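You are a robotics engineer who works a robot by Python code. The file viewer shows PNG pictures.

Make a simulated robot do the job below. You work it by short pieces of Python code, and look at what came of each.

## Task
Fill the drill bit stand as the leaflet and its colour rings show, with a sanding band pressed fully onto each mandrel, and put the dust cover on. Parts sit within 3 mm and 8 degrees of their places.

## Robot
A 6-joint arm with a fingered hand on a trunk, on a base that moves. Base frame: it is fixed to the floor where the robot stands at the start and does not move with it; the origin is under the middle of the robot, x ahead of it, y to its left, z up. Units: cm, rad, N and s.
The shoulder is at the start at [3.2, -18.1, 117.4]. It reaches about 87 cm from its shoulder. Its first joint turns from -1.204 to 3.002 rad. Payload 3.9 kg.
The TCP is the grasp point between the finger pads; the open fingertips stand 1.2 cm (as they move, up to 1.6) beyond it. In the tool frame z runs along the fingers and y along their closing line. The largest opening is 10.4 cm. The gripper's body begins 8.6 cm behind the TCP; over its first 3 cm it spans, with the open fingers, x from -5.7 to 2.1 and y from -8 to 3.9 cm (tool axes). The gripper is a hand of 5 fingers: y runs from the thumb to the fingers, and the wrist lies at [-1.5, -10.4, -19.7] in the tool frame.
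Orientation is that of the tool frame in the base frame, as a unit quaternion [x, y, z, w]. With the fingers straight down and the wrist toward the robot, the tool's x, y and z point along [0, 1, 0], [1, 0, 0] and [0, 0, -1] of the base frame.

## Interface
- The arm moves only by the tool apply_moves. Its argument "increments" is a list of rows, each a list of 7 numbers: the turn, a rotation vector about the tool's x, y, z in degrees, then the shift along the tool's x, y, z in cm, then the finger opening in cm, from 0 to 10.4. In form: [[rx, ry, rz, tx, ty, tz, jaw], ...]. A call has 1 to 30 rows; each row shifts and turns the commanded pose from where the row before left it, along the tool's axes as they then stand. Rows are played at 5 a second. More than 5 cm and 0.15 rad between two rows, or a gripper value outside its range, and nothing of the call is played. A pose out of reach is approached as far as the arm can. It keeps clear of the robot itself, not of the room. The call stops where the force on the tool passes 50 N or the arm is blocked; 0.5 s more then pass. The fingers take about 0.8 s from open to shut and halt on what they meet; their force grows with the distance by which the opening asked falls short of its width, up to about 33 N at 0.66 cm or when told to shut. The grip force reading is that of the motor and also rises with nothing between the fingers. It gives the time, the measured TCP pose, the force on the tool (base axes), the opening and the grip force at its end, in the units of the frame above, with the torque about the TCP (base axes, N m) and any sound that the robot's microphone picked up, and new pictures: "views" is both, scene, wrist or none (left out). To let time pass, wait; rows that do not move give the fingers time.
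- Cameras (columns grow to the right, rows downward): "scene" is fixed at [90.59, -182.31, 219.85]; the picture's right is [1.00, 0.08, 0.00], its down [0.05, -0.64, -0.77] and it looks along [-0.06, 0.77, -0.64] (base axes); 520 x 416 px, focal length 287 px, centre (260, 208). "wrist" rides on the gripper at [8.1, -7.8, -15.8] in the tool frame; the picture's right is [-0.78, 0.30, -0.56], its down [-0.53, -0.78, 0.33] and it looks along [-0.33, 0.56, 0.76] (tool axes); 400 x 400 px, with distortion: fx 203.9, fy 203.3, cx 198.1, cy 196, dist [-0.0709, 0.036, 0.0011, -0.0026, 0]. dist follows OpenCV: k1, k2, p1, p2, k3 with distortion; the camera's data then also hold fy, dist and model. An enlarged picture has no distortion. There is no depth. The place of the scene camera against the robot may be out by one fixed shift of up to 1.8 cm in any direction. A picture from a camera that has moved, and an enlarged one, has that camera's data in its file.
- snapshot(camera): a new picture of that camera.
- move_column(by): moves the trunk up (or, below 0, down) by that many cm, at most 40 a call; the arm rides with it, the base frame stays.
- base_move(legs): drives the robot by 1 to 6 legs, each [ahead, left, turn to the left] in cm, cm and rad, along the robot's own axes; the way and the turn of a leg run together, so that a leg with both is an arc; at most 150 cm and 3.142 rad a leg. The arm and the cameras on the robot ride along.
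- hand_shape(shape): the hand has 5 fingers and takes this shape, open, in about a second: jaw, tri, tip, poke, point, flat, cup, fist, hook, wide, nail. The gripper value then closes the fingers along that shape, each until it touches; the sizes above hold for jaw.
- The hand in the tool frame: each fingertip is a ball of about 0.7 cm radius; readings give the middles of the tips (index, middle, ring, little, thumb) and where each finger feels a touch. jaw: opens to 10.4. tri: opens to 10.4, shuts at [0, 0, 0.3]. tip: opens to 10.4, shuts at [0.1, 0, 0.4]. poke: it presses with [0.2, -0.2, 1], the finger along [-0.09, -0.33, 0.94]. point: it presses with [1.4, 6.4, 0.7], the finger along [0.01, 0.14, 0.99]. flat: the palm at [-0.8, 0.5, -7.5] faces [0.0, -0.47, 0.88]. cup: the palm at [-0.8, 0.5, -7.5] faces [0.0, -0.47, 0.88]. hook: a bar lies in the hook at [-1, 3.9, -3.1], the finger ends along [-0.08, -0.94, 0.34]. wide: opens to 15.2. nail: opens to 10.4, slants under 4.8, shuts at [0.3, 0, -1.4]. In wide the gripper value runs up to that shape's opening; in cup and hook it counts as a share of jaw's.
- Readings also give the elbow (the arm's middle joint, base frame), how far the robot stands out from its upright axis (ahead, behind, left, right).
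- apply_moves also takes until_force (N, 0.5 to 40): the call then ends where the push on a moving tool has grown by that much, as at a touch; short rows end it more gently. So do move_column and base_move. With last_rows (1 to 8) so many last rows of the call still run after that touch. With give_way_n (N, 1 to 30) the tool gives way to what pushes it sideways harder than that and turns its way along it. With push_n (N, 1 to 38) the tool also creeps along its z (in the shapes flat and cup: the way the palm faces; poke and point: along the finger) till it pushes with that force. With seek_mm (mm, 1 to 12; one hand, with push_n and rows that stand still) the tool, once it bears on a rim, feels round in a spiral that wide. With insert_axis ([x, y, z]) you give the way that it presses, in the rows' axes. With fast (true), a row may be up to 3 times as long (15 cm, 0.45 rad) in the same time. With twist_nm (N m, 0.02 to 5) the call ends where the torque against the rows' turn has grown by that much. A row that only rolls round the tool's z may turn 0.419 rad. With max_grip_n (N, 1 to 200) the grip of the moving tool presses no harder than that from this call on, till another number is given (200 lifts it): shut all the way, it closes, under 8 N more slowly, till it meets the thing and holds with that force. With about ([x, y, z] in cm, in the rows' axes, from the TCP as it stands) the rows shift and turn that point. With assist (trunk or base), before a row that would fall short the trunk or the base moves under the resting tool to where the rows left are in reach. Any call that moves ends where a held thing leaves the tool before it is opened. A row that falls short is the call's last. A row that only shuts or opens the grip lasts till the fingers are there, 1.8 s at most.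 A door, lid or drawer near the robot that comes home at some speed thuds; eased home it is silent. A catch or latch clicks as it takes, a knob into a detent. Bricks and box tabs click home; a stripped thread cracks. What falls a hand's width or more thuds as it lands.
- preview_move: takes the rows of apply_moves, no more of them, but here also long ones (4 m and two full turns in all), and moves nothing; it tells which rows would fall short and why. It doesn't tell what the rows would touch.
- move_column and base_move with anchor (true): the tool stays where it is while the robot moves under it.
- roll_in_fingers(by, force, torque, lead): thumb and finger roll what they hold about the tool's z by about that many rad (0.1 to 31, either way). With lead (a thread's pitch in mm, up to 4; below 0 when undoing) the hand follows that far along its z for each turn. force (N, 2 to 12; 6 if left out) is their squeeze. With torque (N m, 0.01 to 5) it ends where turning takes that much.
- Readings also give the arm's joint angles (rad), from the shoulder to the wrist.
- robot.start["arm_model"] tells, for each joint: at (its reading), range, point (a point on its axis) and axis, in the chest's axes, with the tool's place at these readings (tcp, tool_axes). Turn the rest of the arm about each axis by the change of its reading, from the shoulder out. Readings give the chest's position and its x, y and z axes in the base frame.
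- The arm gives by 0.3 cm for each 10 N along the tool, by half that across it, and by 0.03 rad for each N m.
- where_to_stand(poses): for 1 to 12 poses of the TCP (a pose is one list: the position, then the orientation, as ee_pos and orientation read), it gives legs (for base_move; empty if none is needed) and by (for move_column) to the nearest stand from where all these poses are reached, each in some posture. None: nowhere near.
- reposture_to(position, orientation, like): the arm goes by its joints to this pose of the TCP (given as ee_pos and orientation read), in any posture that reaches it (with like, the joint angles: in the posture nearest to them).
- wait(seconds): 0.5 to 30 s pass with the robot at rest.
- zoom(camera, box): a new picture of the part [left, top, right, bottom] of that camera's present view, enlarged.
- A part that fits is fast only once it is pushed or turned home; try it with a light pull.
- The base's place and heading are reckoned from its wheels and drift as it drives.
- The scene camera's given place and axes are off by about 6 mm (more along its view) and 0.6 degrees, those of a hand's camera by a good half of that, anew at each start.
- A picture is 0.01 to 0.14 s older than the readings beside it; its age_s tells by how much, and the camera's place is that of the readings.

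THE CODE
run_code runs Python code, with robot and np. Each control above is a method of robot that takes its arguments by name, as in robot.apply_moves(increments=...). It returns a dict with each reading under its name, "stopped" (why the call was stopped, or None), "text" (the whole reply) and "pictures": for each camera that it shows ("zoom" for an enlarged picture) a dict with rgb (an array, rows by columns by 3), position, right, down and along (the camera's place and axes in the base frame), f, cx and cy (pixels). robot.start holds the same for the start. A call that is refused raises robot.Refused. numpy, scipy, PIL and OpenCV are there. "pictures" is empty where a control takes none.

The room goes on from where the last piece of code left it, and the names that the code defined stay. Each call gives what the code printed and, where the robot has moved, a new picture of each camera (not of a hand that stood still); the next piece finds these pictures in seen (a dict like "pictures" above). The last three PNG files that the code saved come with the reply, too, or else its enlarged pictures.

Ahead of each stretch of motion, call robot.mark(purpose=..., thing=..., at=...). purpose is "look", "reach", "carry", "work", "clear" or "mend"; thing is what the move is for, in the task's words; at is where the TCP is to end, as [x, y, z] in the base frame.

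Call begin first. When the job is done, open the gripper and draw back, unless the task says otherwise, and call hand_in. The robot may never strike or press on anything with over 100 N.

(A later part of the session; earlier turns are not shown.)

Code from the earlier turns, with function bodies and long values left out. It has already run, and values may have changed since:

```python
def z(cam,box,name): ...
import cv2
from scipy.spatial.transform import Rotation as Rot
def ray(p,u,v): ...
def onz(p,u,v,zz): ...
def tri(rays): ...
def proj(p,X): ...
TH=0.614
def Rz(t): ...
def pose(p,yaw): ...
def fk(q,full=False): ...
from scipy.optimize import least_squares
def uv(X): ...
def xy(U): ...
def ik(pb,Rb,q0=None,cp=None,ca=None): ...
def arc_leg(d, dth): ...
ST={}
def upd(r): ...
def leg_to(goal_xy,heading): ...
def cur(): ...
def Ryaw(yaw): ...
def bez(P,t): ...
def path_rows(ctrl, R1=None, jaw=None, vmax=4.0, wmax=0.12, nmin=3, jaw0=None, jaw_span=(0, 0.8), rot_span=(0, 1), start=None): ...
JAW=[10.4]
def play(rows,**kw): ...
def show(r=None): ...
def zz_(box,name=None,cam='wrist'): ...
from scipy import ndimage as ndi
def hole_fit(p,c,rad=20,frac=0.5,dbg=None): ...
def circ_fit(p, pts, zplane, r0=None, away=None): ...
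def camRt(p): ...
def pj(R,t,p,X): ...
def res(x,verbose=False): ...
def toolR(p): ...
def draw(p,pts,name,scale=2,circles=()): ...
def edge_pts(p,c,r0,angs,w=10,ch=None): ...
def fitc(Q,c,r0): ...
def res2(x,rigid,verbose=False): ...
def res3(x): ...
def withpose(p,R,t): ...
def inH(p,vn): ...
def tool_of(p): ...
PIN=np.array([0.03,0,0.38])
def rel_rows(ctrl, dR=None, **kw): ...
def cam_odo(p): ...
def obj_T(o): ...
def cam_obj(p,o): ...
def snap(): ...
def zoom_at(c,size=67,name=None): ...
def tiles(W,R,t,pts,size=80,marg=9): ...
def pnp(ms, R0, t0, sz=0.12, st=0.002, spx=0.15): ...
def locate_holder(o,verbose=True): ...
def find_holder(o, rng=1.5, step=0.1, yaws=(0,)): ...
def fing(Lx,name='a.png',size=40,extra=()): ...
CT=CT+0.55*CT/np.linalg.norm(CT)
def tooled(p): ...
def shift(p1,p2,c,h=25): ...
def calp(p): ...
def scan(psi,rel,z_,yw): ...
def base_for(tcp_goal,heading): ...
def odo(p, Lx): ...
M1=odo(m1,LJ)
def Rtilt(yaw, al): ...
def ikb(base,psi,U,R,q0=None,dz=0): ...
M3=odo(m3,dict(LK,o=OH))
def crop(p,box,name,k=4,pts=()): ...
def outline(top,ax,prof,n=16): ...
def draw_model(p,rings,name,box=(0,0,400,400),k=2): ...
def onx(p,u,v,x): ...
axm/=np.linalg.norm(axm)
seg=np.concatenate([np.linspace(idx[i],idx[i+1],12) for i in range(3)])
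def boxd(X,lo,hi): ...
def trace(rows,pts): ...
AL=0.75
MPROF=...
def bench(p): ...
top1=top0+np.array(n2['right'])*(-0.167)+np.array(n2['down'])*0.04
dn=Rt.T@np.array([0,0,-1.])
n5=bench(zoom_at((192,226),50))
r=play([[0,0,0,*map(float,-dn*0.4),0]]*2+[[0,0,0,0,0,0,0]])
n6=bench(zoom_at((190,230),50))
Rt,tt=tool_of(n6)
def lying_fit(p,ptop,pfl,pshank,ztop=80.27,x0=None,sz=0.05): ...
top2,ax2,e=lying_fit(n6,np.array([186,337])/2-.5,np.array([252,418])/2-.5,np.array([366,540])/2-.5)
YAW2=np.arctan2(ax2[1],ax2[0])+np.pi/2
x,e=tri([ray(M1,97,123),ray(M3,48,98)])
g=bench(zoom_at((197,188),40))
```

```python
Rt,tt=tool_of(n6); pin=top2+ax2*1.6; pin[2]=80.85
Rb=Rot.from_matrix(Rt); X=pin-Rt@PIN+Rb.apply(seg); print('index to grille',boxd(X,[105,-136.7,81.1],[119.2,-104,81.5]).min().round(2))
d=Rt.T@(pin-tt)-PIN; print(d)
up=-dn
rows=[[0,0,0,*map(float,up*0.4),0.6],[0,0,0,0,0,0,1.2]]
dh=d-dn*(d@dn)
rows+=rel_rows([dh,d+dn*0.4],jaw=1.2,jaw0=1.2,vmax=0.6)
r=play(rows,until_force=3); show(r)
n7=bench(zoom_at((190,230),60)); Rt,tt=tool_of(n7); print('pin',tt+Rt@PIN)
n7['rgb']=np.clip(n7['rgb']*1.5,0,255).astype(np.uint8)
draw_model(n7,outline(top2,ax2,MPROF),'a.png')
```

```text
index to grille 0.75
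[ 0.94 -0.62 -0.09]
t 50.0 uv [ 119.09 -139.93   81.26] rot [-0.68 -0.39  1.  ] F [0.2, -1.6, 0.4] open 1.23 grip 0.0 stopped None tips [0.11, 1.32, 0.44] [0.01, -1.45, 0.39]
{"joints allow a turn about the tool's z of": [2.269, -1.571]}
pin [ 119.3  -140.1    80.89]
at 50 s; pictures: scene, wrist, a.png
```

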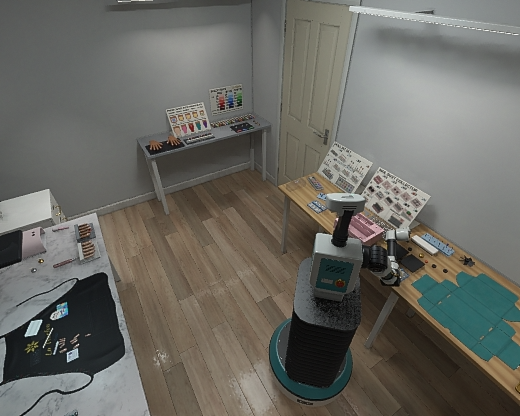

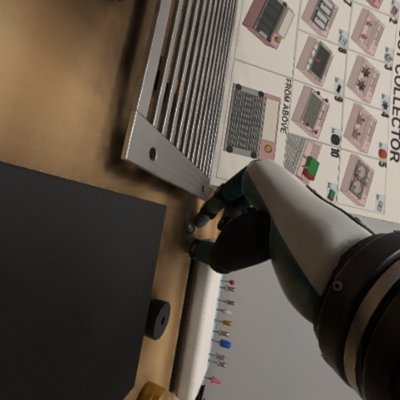

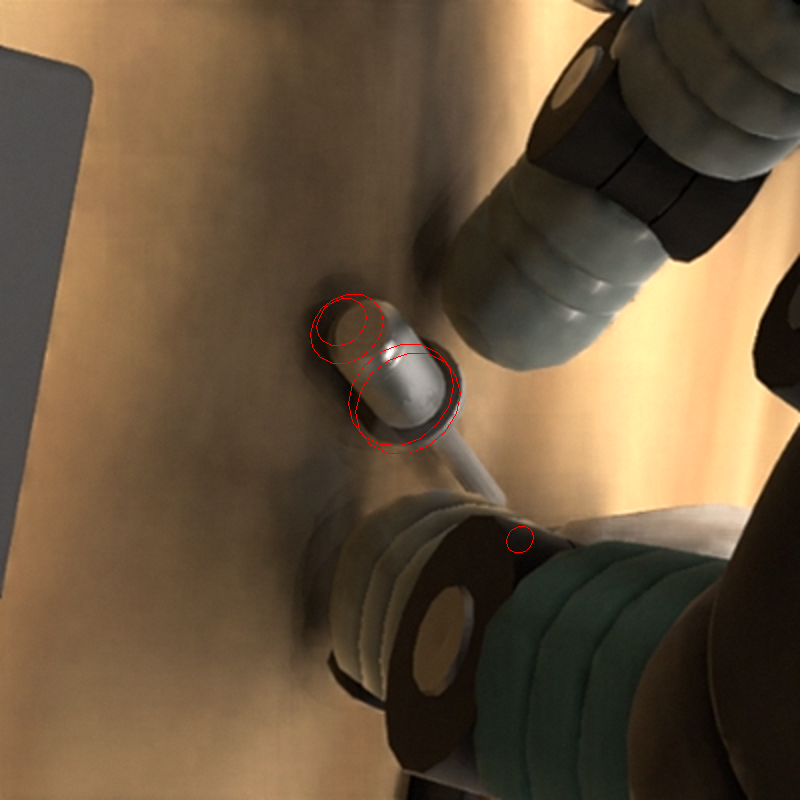

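```python
hd=Rt.T@np.array([-ax2[0],-ax2[1],0]); hd/=np.linalg.norm(hd)
d=np.array([0,-2.2,0])+hd*0.25+dn*0.08
rows=rel_rows([d],jaw=1.2,vmax=0.35); print(len(rows))
r=play(rows,until_force=3); show(r)
n8=bench(zoom_at((190,230),60)); Rt,tt=tool_of(n8); print('pin',tt+Rt@PIN)
n8['rgb']=np.clip(n8['rgb']*1.5,0,255).astype(np.uint8)
draw_model(n8,[],'a.png')
```

```text
9
t 52.2 uv [ 117.85 -141.87   81.3 ] rot [-0.68 -0.4   1.  ] F [-0.3, 0.4, -0.2] open 1.23 grip 0.1 stopped None tips [0.11, 1.32, 0.44] [0.01, -1.45, 0.39]
{"joints allow a turn about the tool's z of": [2.618, -1.92]}
pin [ 118.01 -141.98   80.98]
at 52 s; pictures: scene, wrist, a.png
```

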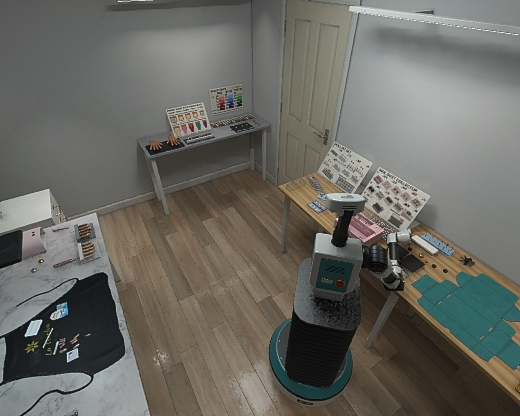

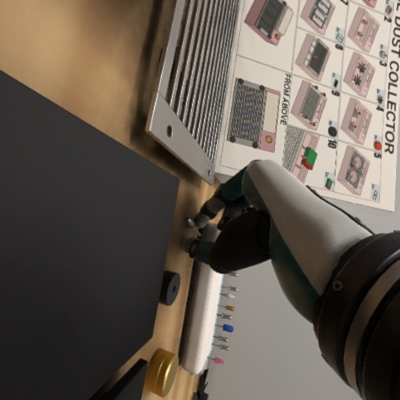

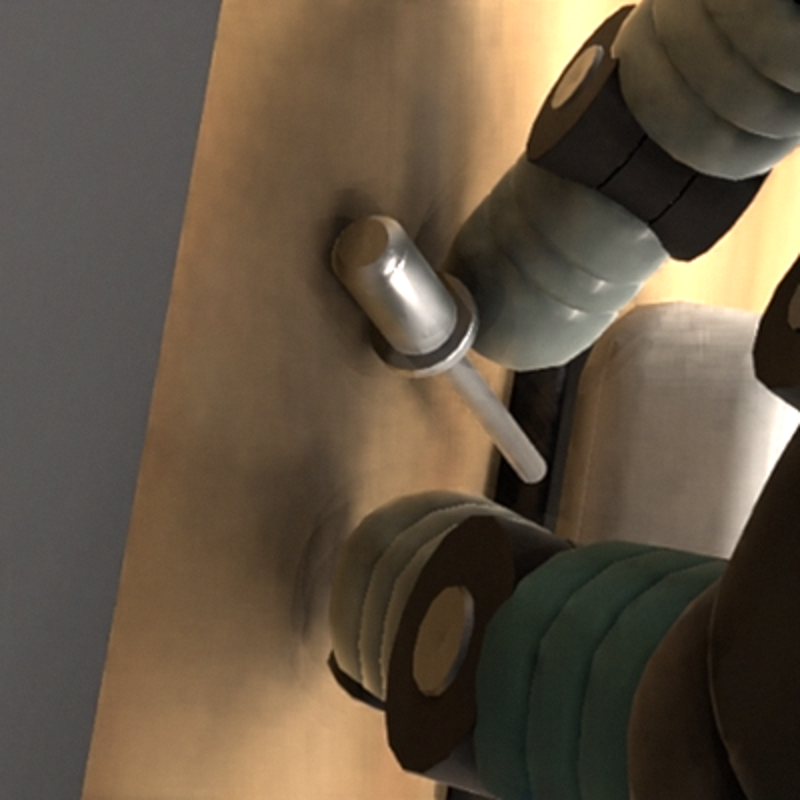

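```python
def lying_fit3(p,pts,ztop=80.27,sz=0.07,x0=None):
    def mk(x): return np.array([x[0],x[1],x[3]]),np.array([np.cos(x[2])*np.cos(x[4]),np.sin(x[2])*np.cos(x[4]),np.sin(x[4])])
    def f(x):
        t,a_=mk(x); return np.r_[np.concatenate([(proj(p,t+a_*s_)-c)/1.0 for s_,c in pts]),(x[3]-ztop)/sz,(x[4]-0.12)/0.01]
    s=least_squares(f,[117,-141,-0.5,ztop,0.12] if x0 is None else x0); return (*mk(s.x),s.fun)
h2=lambda u,v:np.array([u,v])/2-.5
top3,ax3,e=lying_fit3(n8,[(0,h2(362,243)),(1.2,h2(424,324)),(3.97,h2(533,472))]); print(top3,ax3,np.arctan2(ax3[1],ax3[0]),e)
draw_model(n8,outline(top3,ax3,MPROF),'a.png',(140,80,300,260),5)
Rt,tt=tool_of(n8)
ib=tt+Rt@np.array([0.08,1.32,0.42]); s_=(ib-top3)@ax3; print('index s',s_,'dist',np.linalg.norm(ib-top3-ax3*s_), ib)
```

```text
[ 116.73 -140.65   80.28] [ 0.9  -0.42  0.12] -0.44017944184277624 [ 1.05  1.02 -1.62 -1.49  0.54  0.47  0.12 -0.04]
index s 1.8765822104216816 dist 0.7866727970060651 [ 118.65 -140.82   80.92]
at 52 s; pictures: a.png
```

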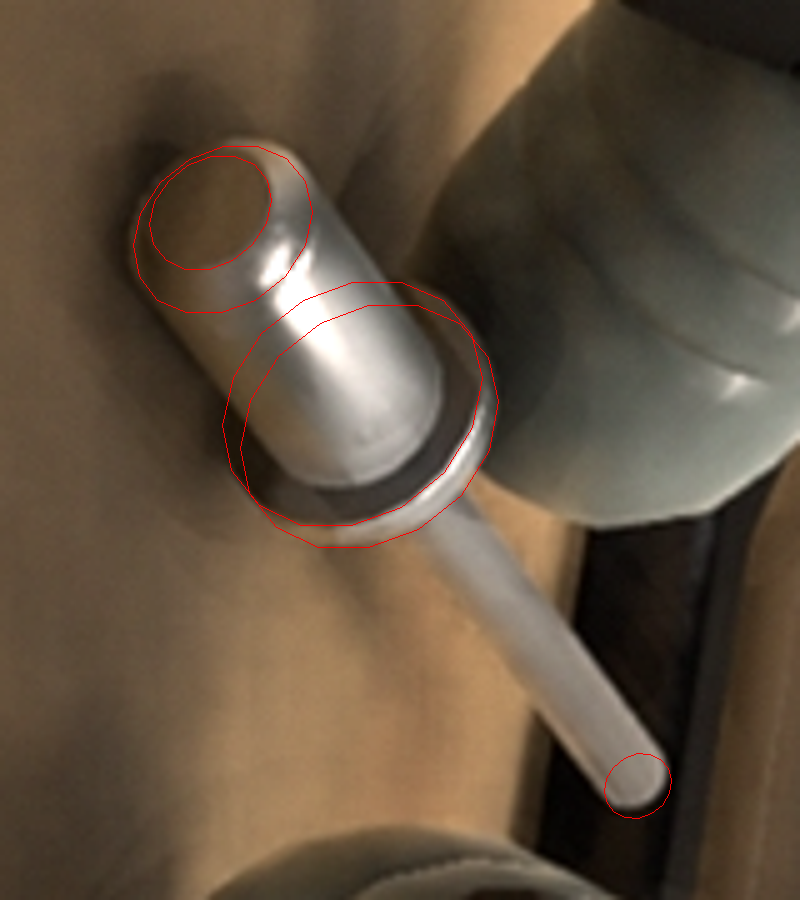

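```python
YAW3=np.arctan2(ax3[1],ax3[0])+np.pi/2
Rb=Rz(-TH)*Rtilt(YAW3,AL); pin=top3+ax3*0.72; pin[2]=80.85
X=pin-Rb.apply(PIN)+Rb.apply(seg); print('index to grille',boxd(X,[105,-136.7,81.1],[119.2,-104,81.5]).min().round(2))
dR=Rot.from_matrix(Rt).inv()*Rb
d=Rt.T@(pin-Rb.apply(PIN)-tt); print(d,dR.as_rotvec())
dn2=Rb.inv().apply([0,0,-1.])
rows=rel_rows([np.array([0,d[1],0]),np.array([0,d[1],0]),d],dR,jaw=1.25,vmax=0.5)+[[0,0,0,*map(float,dn2*0.1),1.25]]*5
r=play(rows,until_force=2.5); show(r)
n9=bench(zoom_at((190,230),60)); Rt,tt=tool_of(n9); print('pin',tt+Rt@PIN,'want',pin)
n9['rgb']=np.clip(n9['rgb']*1.5,0,255).astype(np.uint8)
draw_model(n9,outline(top3,ax3,MPROF),'a.png')
```

```text
index to grille 1.35
[ 0.86  0.56 -0.62] [-0.05  0.   -0.06]
t 54.2 uv [ 117.08 -140.73   81.04] rot [-0.67 -0.42  1.07] F [-0.2, 0.0, 0.9] open 1.17 grip 0.1 stopped stopped in row 7: the force on the tool changed by as much as was asked; the commanded pose now lies on the row's line, as far along as the tool got tips [-0.04, 1.29, 0.36] [0.01, -1.45, 0.39]
{'touch': [[0.35, 1.54, 1.33], None, None, None, None], "joints allow a turn about the tool's z of": [2.793, -2.094], 'stopped in row 7': "the force on the tool changed by as much as was asked; the commanded pose now lies on the row's line, as far along as the tool got"}
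pin [ 117.28 -140.91   80.71] want [ 117.38 -140.96   80.85]
at 54 s; pictures: scene, wrist, a.png
```

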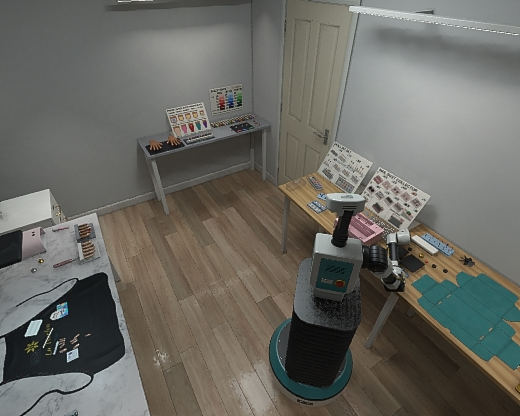

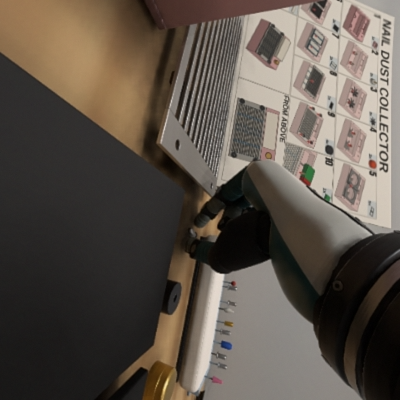

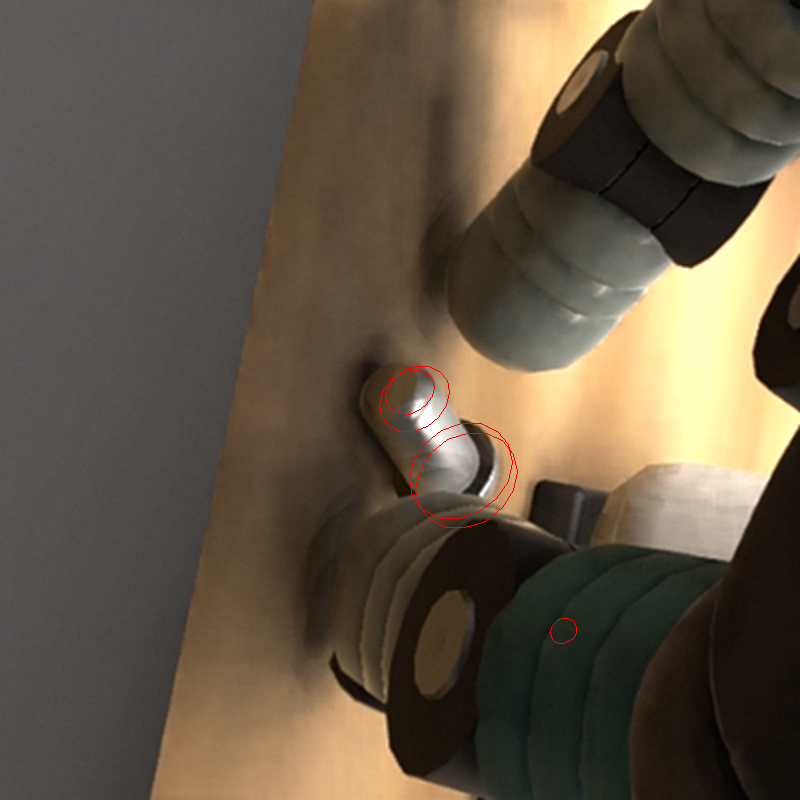

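```python
hd=Rt.T@np.array([-ax3[0],-ax3[1],0]); 
r=play([[0,0,0,*map(float,dn2*0.06-hd*0.08),1.25],[0,0,0,0,0,0,0.35],[0,0,0,0,0,0,0.35],[0,0,0,0,0,0,0.35]],max_grip_n=5); show(r)
n10=bench(zoom_at((195,230),45)); Rt,tt=tool_of(n10); print('pin',tt+Rt@PIN)
n10['rgb']=np.clip(n10['rgb']*1.5,0,255).astype(np.uint8)
draw_model(n10,[],'a.png')
```

```text
t 55.8 uv [ 117.12 -140.82   81.06] rot [-0.67 -0.42  1.07] F [-0.4, 0.6, 3.0] open 0.72 grip 4.9 stopped None tips [0.07, 0.66, 0.35] [0.0, -0.7, 0.23]
{'mean force': [0.0, 0.73, 2.51], 'touch': [[0.29, 0.35, 0.78], None, None, None, [0.26, -0.29, 0.58]], "joints allow a turn about the tool's z of": [2.793, -2.094]}
pin [ 117.41 -140.9    80.77]
at 56 s; pictures: scene, wrist, a.png
```

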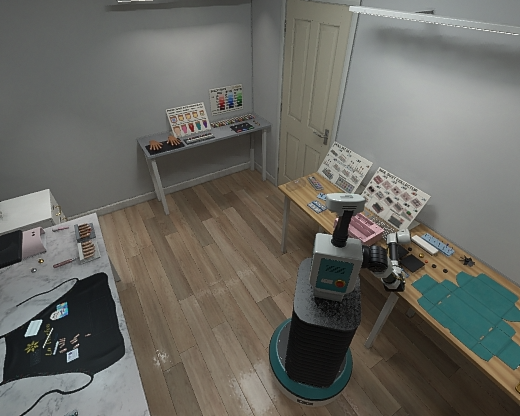

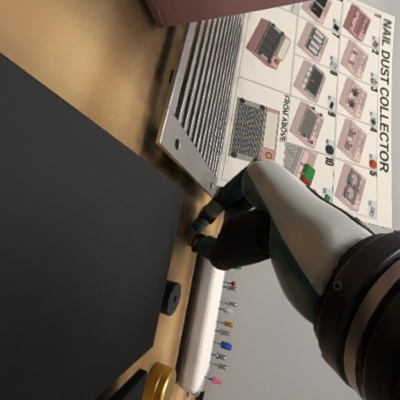

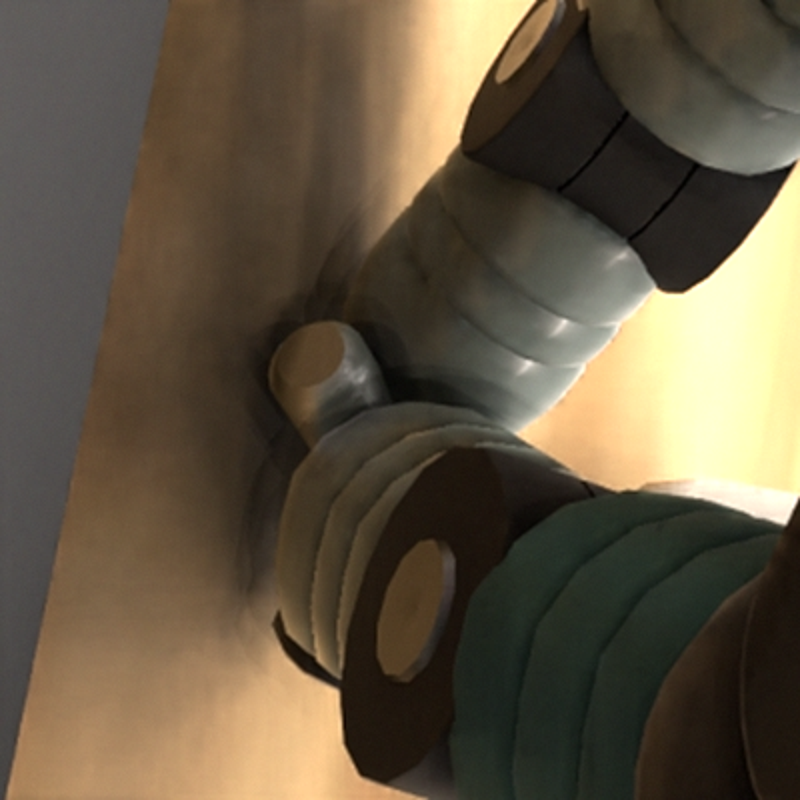

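```python
r=play([[0,0,0,0,0,0,0]]+[[0,0,0,*map(float,-dn2*0.3),0]]*3+[[0,0,0,0,0,0,0]]*5); show(r)
n11=bench(zoom_at((190,230),55)); Rt,tt=tool_of(n11); print('pin',tt+Rt@PIN)
n11['rgb']=np.clip(n11['rgb']*1.5,0,255).astype(np.uint8)
draw_model(n11,[],'a.png')
```

```text
t 57.3 uv [ 117.23 -140.69   81.7 ] rot [-0.67 -0.42  1.08] F [-0.2, 0.9, 0.5] open 0.02 grip 2.8 stopped stopped in row 6: the held thing left the tool; the commanded pose is now the measured one tips [0.13, 0.49, 0.36] [0.01, -0.75, 0.26]
{'mean force': [-0.71, 0.07, -0.31], "joints allow a turn about the tool's z of": [2.967, -2.094], 'stopped in row 6': 'the held thing left the tool; the commanded pose is now the measured one'}
pin [ 117.43 -140.86   81.42]
at 57 s; pictures: scene, wrist, a.png
```

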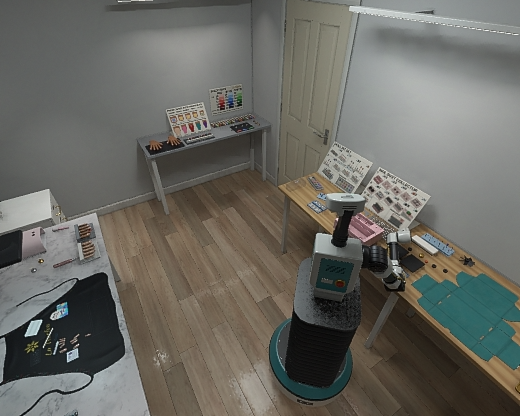

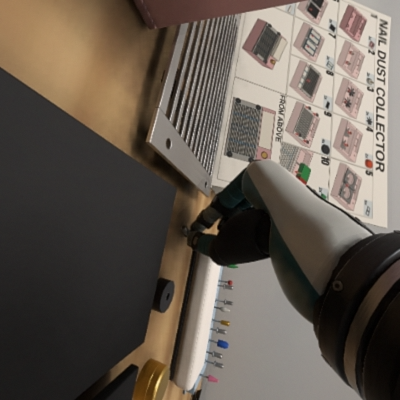

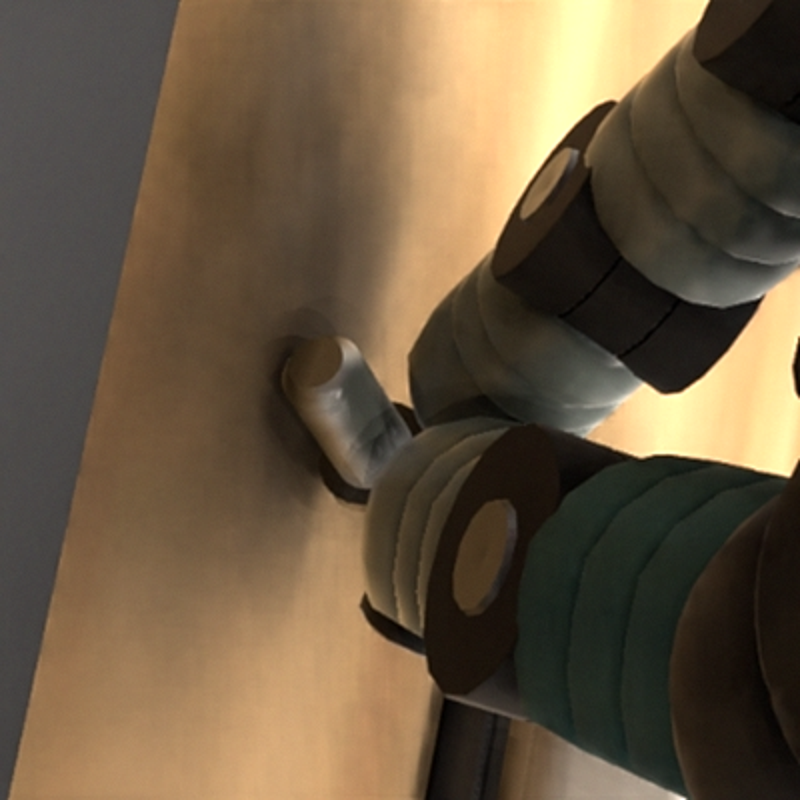

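```python
rows=rel_rows([-dn2*3.2],jaw=2.0,jaw0=0,vmax=1.5,jaw_span=(0.3,1))
r=play(rows); show(r)
r=upd(robot.hand_shape(shape='nail')); JAW[0]=10.4; show(r)
r=play([[0,0,0,0,0,0,1.6],[0,0,0,0,0,0,1.6]]); show(r); print(ST['fingertips'])
N1=tooled(zz_([165,185,255,275])); N1['rgb']=np.clip(N1['rgb']*1.5,0,255).astype(np.uint8)
cs=[(proj(N1,tp),0.65*N1['f']/np.linalg.norm(np.array(tp)-CT)) for tp in (ST['fingertips'][0],ST['fingertips'][4])]
draw(N1,[c for c,_ in cs],'a.png',circles=cs)
```

```text
t 58.5 uv [ 117.15 -140.63   84.81] rot [-0.66 -0.42  1.08] F [-0.1, 0.3, 0.4] open 1.81 grip 0.1 stopped None tips [-0.05, 1.66, 0.37] [0.01, -1.67, 0.33]
{"joints allow a turn about the tool's z of": [3.142, -2.269]}
t 59.4 uv [ 117.16 -140.65   84.79] rot [-0.67 -0.42  1.07] F [0.1, 0.0, 0.3] open 9.74 grip 0.1 stopped None tips [0.01, 5.78, 0.29] [-0.03, -5.76, 0.22]
t 61.8 uv [ 117.16 -140.65   84.79] rot [-0.67 -0.42  1.07] F [0.1, 0.5, 0.2] open 1.63 grip 0.0 stopped None tips [0.36, 1.49, -1.3] [0.19, -1.59, -1.46]
{'mean force': [-0.11, 0.15, 0.05], "joints allow a turn about the tool's z of": [3.142, -2.269]}
[[0.36, 1.49, -1.3], [-0.95, -0.36, -4.73], [-2.49, -0.71, -5.46], [-3.72, -0.83, -6.12], [0.19, -1.59, -1.46]]
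at 62 s; pictures: scene, wrist, a.png
```

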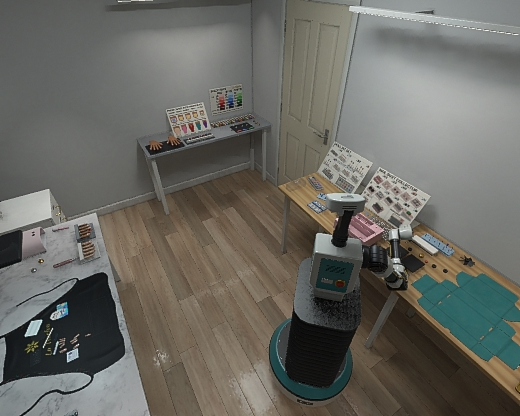

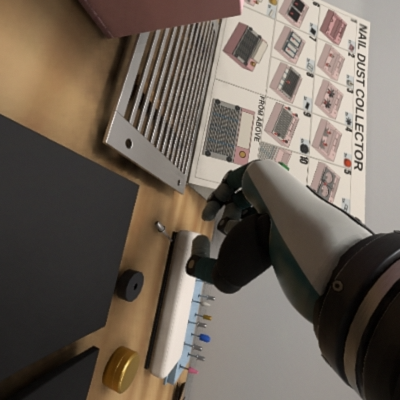

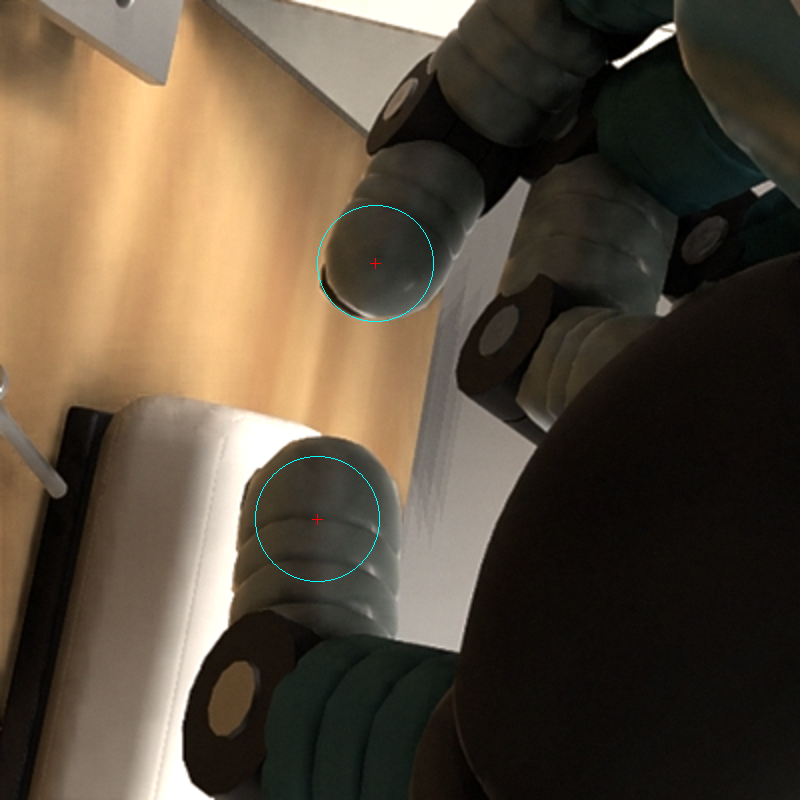

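```python
print('index DIP',onx(N1,400/2,98/2,1.15),'thumb IP',onx(N1,232/2,698/2,1.15))
n12=bench(zoom_at((162,229),36)); n12['rgb']=np.clip(n12['rgb']*1.5,0,255).astype(np.uint8)
draw_model(n12,outline(top3,ax3,MPROF),'a.png')
N2=tooled(zz_([190,150,260,220])); N2['rgb']=np.clip(N2['rgb']*1.8,0,255).astype(np.uint8); draw(N2,[],'b.png')
```

```text
index DIP [ 1.15  2.94 -2.14] thumb IP [ 1.15 -3.99 -2.66]
at 62 s; pictures: a.png, b.png
```

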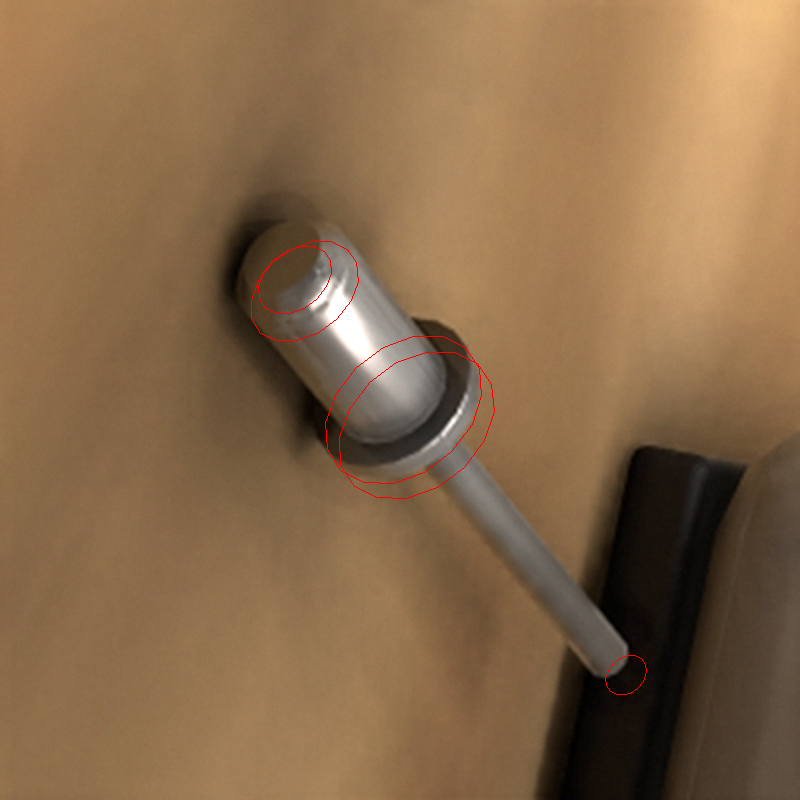

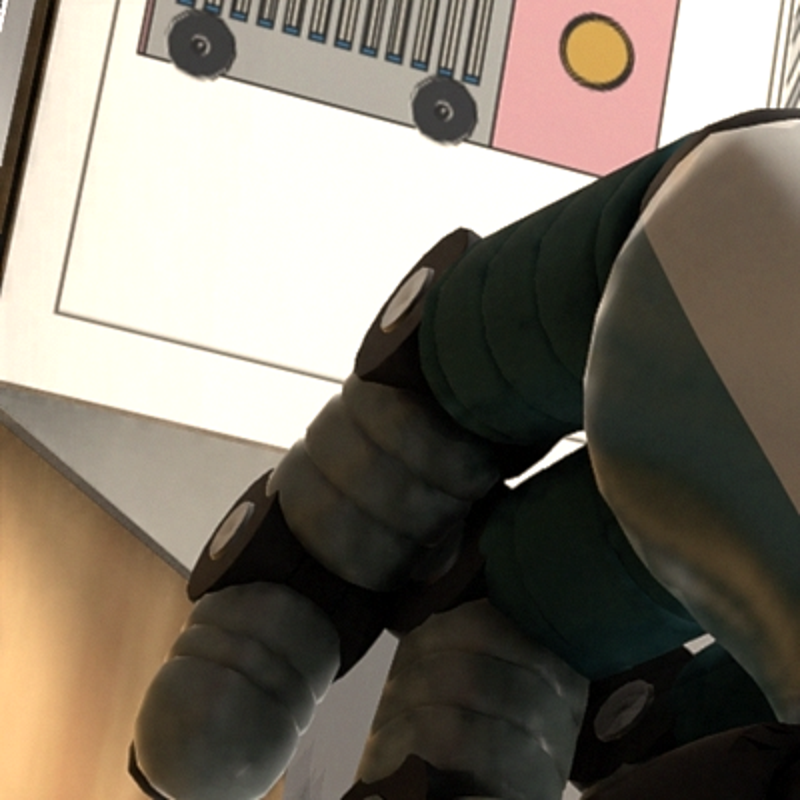

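```python
pip=onx(N2,408/2,297/2,1.3); print(pip)
top4,ax4,e=lying_fit3(n12,[(0,h2(283,257)),(1.2,h2(391,390)),(3.97,h2(608,659))],ztop=80.22); print(top4,ax4,e)
idn=np.array([[0.35,1.5,-1.3],[0.4,2.94,-2.14],[0.5,pip[1],pip[2]],[0.6,3,-7.5]]); segn=np.concatenate([np.linspace(idn[i],idn[i+1],12) for i in range(3)])
PINN=np.array([0.28,-0.05,-1.38])
Rt,tt=tool_of(n12); Rb=Rot.from_matrix(Rt)
pin=top4+ax4*0.62; pin[2]=80.85
X=pin-Rt@PINN+Rb.apply(segn); print('index to grille',boxd(X,[105,-136.7,81.1],[119.2,-104,81.5]).min().round(2),'cam',pin-Rt@PINN+Rt@CT)
d=Rt.T@(pin-tt)-PINN; dn2=Rt.T@np.array([0,0,-1.]); print(d)
dh=d-dn2*(d@dn2)
rows=rel_rows([dh,dh+dn2*(d@dn2)*0.5,d-dn2*0.3],jaw=1.6,vmax=1.0)+[[0,0,0,*map(float,dn2*0.12),1.6]]*7
r=play(rows,until_force=2.5); show(r)
n13=bench(zoom_at((205,228),60)); Rt,tt=tool_of(n13); print('pin',tt+Rt@PINN,'want',pin)
n13['rgb']=np.clip(n13['rgb']*1.5,0,255).astype(np.uint8)
draw_model(n13,outline(top4,ax4,MPROF),'a.png')
```

```text
[ 1.3   4.44 -4.12]
[ 116.7  -140.56   80.21] [ 0.89 -0.43  0.12] [ 0.14  0.11 -0.33 -0.21  0.22  0.11 -0.14 -0.4 ]
index to grille 0.53 cam [  98.81 -141.42   86.18]
[2.3  0.05 4.32]
t 65.7 uv [ 118.37 -141.23   80.15] rot [-0.66 -0.42  1.07] F [0.6, -0.3, 2.9] open 1.63 grip 0.0 stopped stopped in row 14: the force on the tool changed by as much as was asked; the commanded pose now lies on the row's line, as far along as the tool got tips [0.36, 1.49, -1.3] [0.19, -1.59, -1.46]
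{'touch': [[0.51, 4.12, -2.55], None, None, None, None], "joints allow a turn about the tool's z of": [2.618, -1.745], 'stopped in row 14': "the force on the tool changed by as much as was asked; the commanded pose now lies on the row's line, as far along as the tool got"}
pin [ 117.25 -140.87   80.89] want [ 117.25 -140.83   80.85]
at 66 s; pictures: scene, wrist, a.png
```

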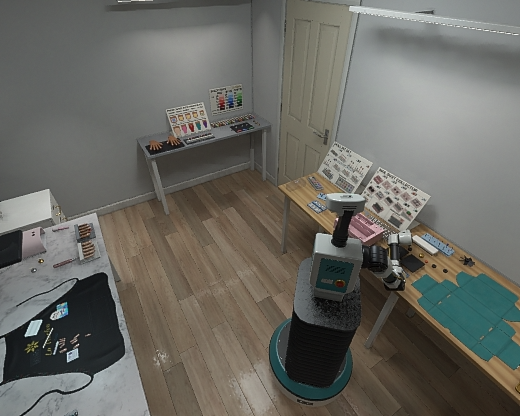

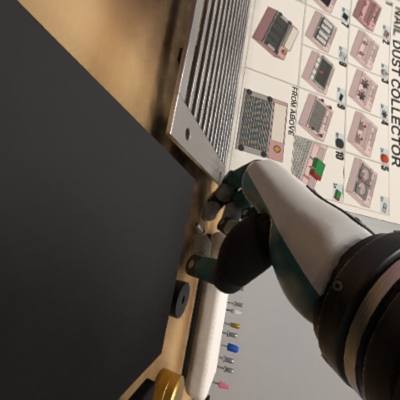

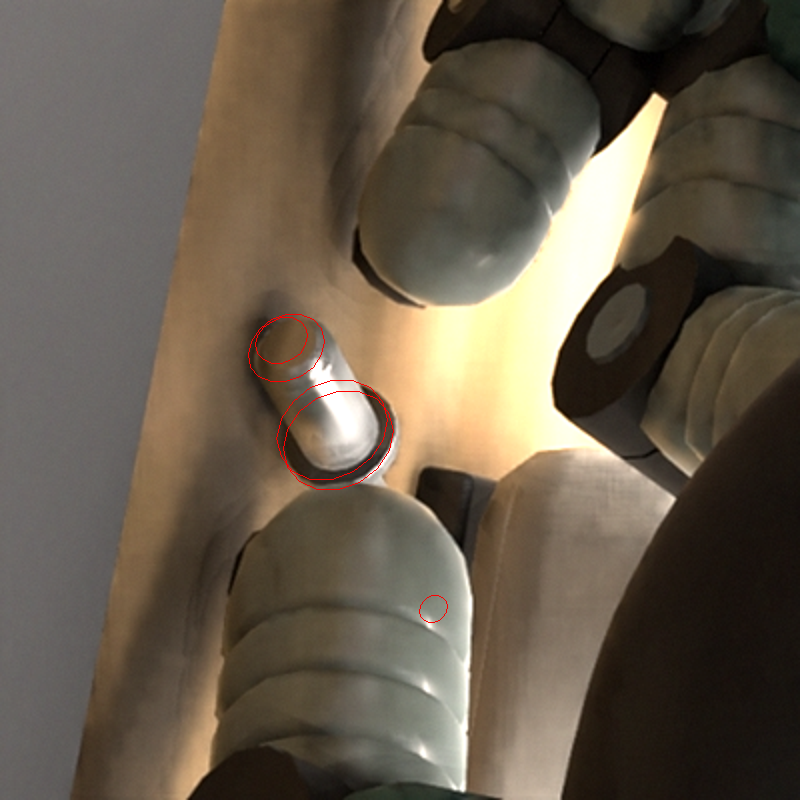

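```python
r=play([[0,0,0,0,-0.3,0,1.15],[0,0,0,0,0,0,1.15]]); show(r)
r=play([[0,0,0,*map(float,dn2*0.08),1.15]]*6,until_force=2.5); show(r)
n14=bench(zoom_at((205,228),60)); Rt,tt=tool_of(n14); print('pin',tt+Rt@PINN,'want',pin)
n14['rgb']=np.clip(n14['rgb']*1.5,0,255).astype(np.uint8)
draw_model(n14,outline(top4,ax4,MPROF),'a.png')
```

```text
t 66.5 uv [ 118.24 -141.46   79.93] rot [-0.66 -0.42  1.08] F [0.0, 0.4, -0.8] open 1.15 grip 0.2 stopped None tips [0.26, 1.23, -1.42] [0.34, -1.35, -1.46]
{"joints allow a turn about the tool's z of": [2.618, -1.745]}
t 68.0 uv [ 118.17 -141.41   80.  ] rot [-0.66 -0.42  1.07] F [0.6, 0.1, 1.6] open 1.22 grip 0.0 stopped stopped in row 5: the force on the tool changed by as much as was asked; the commanded pose now lies on the row's line, as far along as the tool got tips [0.27, 1.3, -1.46] [0.23, -1.28, -1.47]
{'touch': [[0.7, 0.89, -0.66], None, None, None, None], "joints allow a turn about the tool's z of": [2.618, -1.745], 'stopped in row 5': "the force on the tool changed by as much as was asked; the commanded pose now lies on the row's line, as far along as the tool got"}
pin [ 117.04 -141.04   80.76] want [ 117.25 -140.83   80.85]
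at 68 s; pictures: scene, wrist, a.png
```

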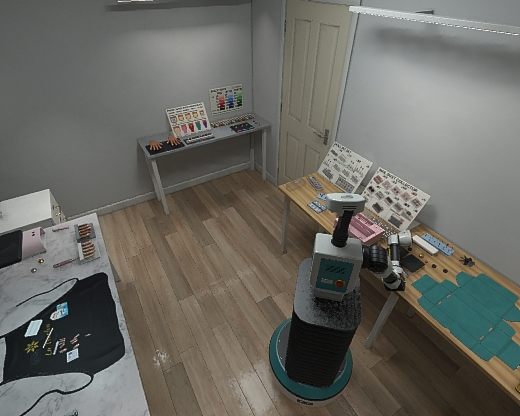

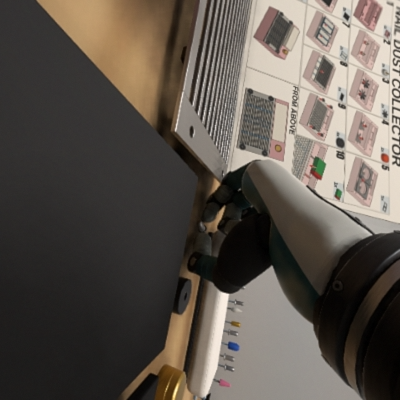

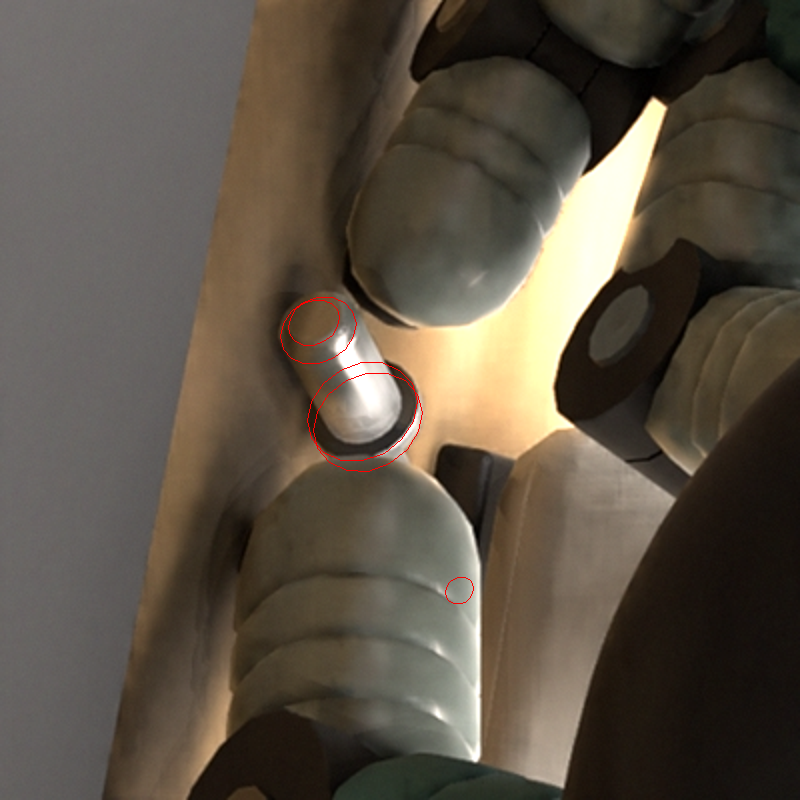

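```python
hd=Rt.T@np.array([-ax4[0],-ax4[1],0])
r=play([[0,0,0,*map(float,hd*0.18+dn2*0.06),1.15],[0,0,0,0,0.12,0,0],[0,0,0,0,0,0,0],[0,0,0,0,0,0,0],[0,0,0,0,0,0,0]],max_grip_n=5); show(r)
n15=bench(zoom_at((205,228),45)); Rt,tt=tool_of(n15); print('pin',tt+Rt@PINN,'want',pin)
n15['rgb']=np.clip(n15['rgb']*1.7,0,255).astype(np.uint8)
draw_model(n15,outline(top4,ax4,MPROF),'a.png')
```

```text
t 69.4 uv [ 118.23 -141.42   80.03] rot [-0.67 -0.42  1.07] F [-0.4, -0.2, 2.6] open 0.15 grip 4.7 stopped None tips [0.4, 0.64, -1.42] [0.24, -1.01, -1.51]
{'mean force': [-0.25, 1.11, 3.23], 'touch': [[0.38, 0.07, -0.8], None, None, None, [0.2, -0.43, -0.94]], "joints allow a turn about the tool's z of": [2.618, -1.745]}
pin [ 117.15 -141.01   80.81] want [ 117.25 -140.83   80.85]
at 69 s; pictures: scene, wrist, a.png
```

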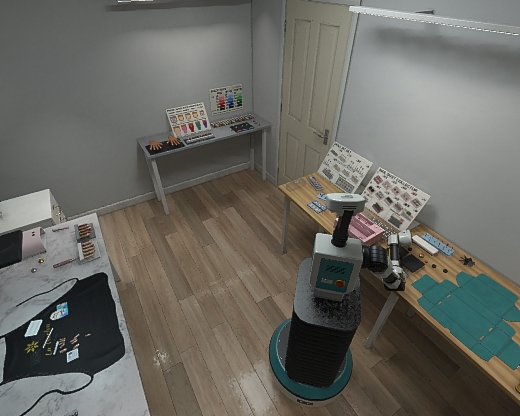

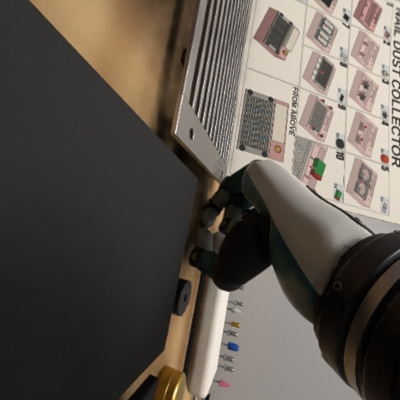

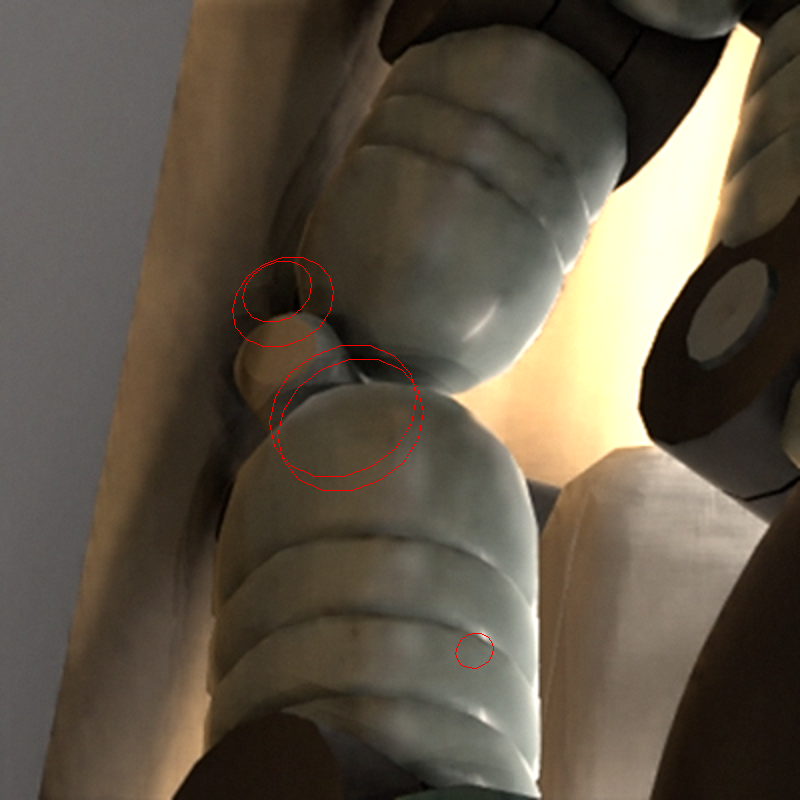

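```python
r=play([[0,0,0,*map(float,-dn2*0.4),0]]*3+[[0,0,0,0,0,0,0]]*8); show(r)
n16=bench(zoom_at((200,228),55)); Rt,tt=tool_of(n16); print('pin',tt+Rt@PINN)
n16['rgb']=np.clip(n16['rgb']*1.7,0,255).astype(np.uint8)
draw_model(n16,[],'a.png')
```

```text
t 71.2 uv [ 118.23 -141.22   81.04] rot [-0.67 -0.42  1.07] F [-0.1, 0.0, -1.1] open 0.0 grip 3.8 stopped stopped in row 7: the held thing left the tool; the commanded pose is now the measured one tips [0.43, 0.41, -1.41] [0.16, -0.78, -1.61]
{'mean force': [0.26, -0.07, 0.26], "joints allow a turn about the tool's z of": [2.793, -1.92], 'stopped in row 7': 'the held thing left the tool; the commanded pose is now the measured one'}
pin [ 117.13 -140.86   81.79]
at 71 s; pictures: scene, wrist, a.png
```

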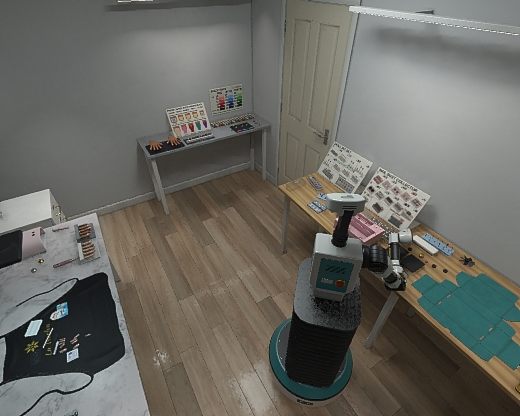

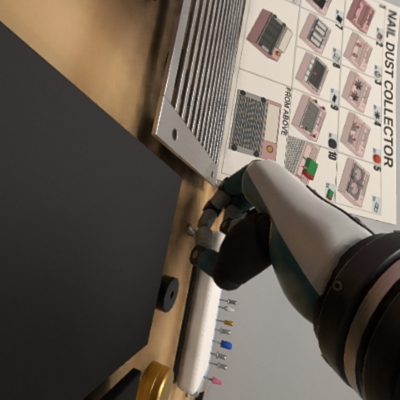

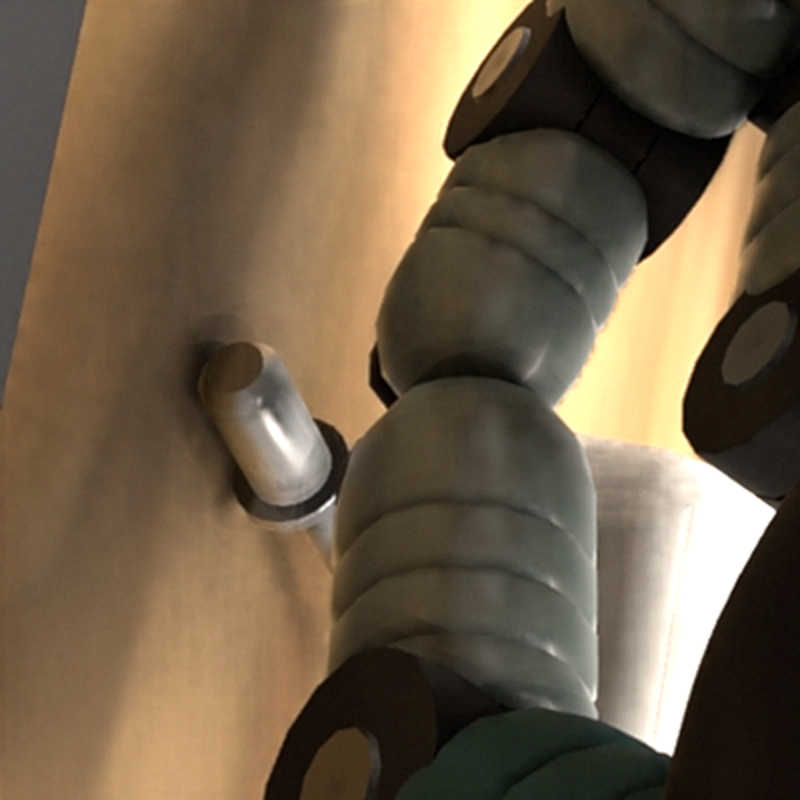

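```python
Rt,tt=tool_of(n16)
Rb=Rz(-TH)*Rtilt(YAW3,0); pin=np.array([117.1,-141.1,84.0])
dR=Rot.from_matrix(Rt).inv()*Rb
d=Rt.T@(pin-Rb.apply(PINN)-tt)
rows=rel_rows([-dn2*2.5,d],dR,jaw=1.6,jaw0=0,vmax=1.5,rot_span=(0.1,1))
print(trace(rows,[PINN,CT]))
pv=robot.preview_move(increments=rows)['text'].split('\n')[0]; print(pv)
if pv.startswith('every'):
    r=play(rows); show(r)
    v1=bench(zoom_at(proj(bench(snap()),[118,-141.5,80.4]),50,'a.png'))
    G1=bench(zz_([60,90,200,230],'b.png'))
```

```text
[[ 117.17 -140.77   81.99   98.71 -141.27   87.26]
 [ 117.19 -140.78   82.23   98.89 -141.36   88.01]
 [ 117.26 -140.81   82.59   99.48 -141.63   89.81]
 [ 117.33 -140.85   83.    100.29 -142.02   91.78]
 [ 117.39 -140.9    83.41  101.29 -142.5    93.76]
 [ 117.43 -140.94   83.81  102.42 -143.06   95.59]
 [ 117.4  -140.97   84.13  103.54 -143.63   97.15]
 [ 117.27 -140.98   84.23  104.49 -144.15   98.21]
 [ 117.18 -140.99   84.15  105.31 -144.59   98.81]
 [ 117.14 -141.     84.07  105.87 -144.88   99.12]]
every row is in reach
t 73.7 uv [ 117.33 -140.95   82.75] rot [-0.   -0.    1.13] F [-0.2, 0.1, 1.3] open 1.54 grip 0.1 stopped None tips [0.27, 1.48, -1.37] [0.24, -1.55, -1.56]
{"joints allow a turn about the tool's z of": [2.443, -0.349]}
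at 74 s; pictures: scene, wrist, a.png, b.png
```

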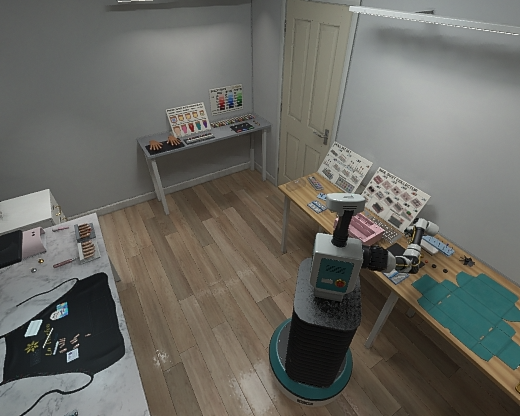

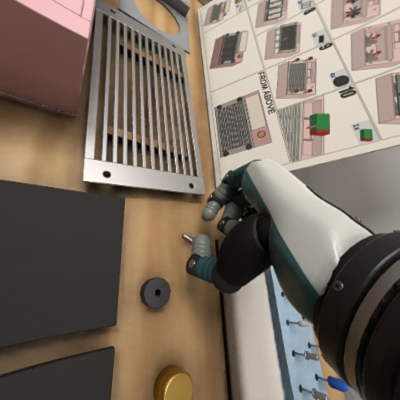

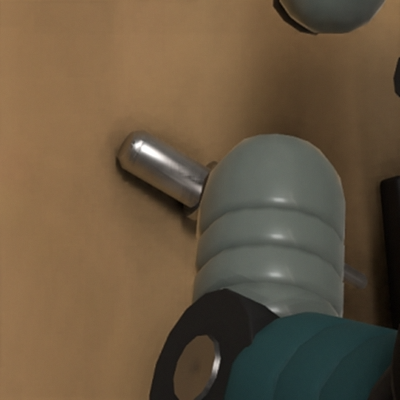

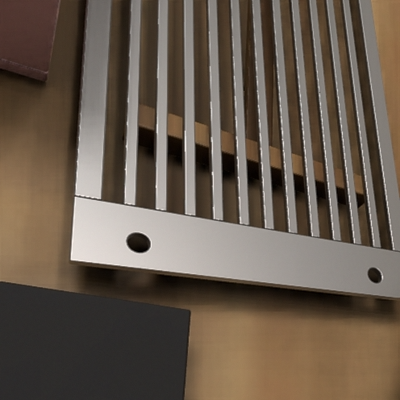

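```python
G2=bench(zz_([130,130,200,200],'a.png')); draw(G2,[],'a.png')
G3=bench(zz_([90,10,200,120],'b.png'))
print(tri([ray(M1,97,123),ray(M3,48,98)]))
for zg in (81.4,):
    g=cv2.GaussianBlur(G2['rgb'].astype(np.float32).mean(2),(0,0),0.7)
    for vv in (-134,-133):
        us=np.arange(110,120,0.005); px=np.array([proj(G2,[u_,vv,zg]) for u_ in us]); ok=(px>1).all(1)&(px<398).all(1)
        val=ndi.map_coordinates(g,[px[ok,1],px[ok,0]],order=1); dd=ndi.gaussian_filter1d(val,4,order=1)
        from scipy.signal import find_peaks
        print(vv,'rise',us[ok][find_peaks(dd,height=dd.max()*0.35,distance=100)[0]],'fall',us[ok][find_peaks(-dd,height=-dd.min()*0.35,distance=100)[0]])
print('black plate corner',onz(G1,190,310,80.4),onz(G1,190,310,80.8), 'grille',onz(G1,70,260,81.4),'riser',onz(G1,140,110,81.1),onz(G1,362,178,81.1))
```

```text
(array([ 119.19, -136.71,   81.6 ]), [0.001, 0.001])
-134 rise [110.89 111.86 112.84 113.8  114.78 115.76] fall [111.24 112.21 113.19 114.16 115.14 115.82]
-133 rise [110.82 111.8  112.77 113.74 114.71 115.69 116.66 117.64 118.65] fall [111.17 112.14 113.12 114.1  115.08 116.05 116.73 118.01 118.72]
black plate corner [ 110.59 -137.57   80.4 ] [ 110.48 -137.73   80.8 ] grille [ 106.75 -136.92   81.4 ] riser [ 108.2  -130.49   81.1 ] [ 117.52 -130.38   81.1 ]
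at 74 s; pictures: a.png, b.png
```

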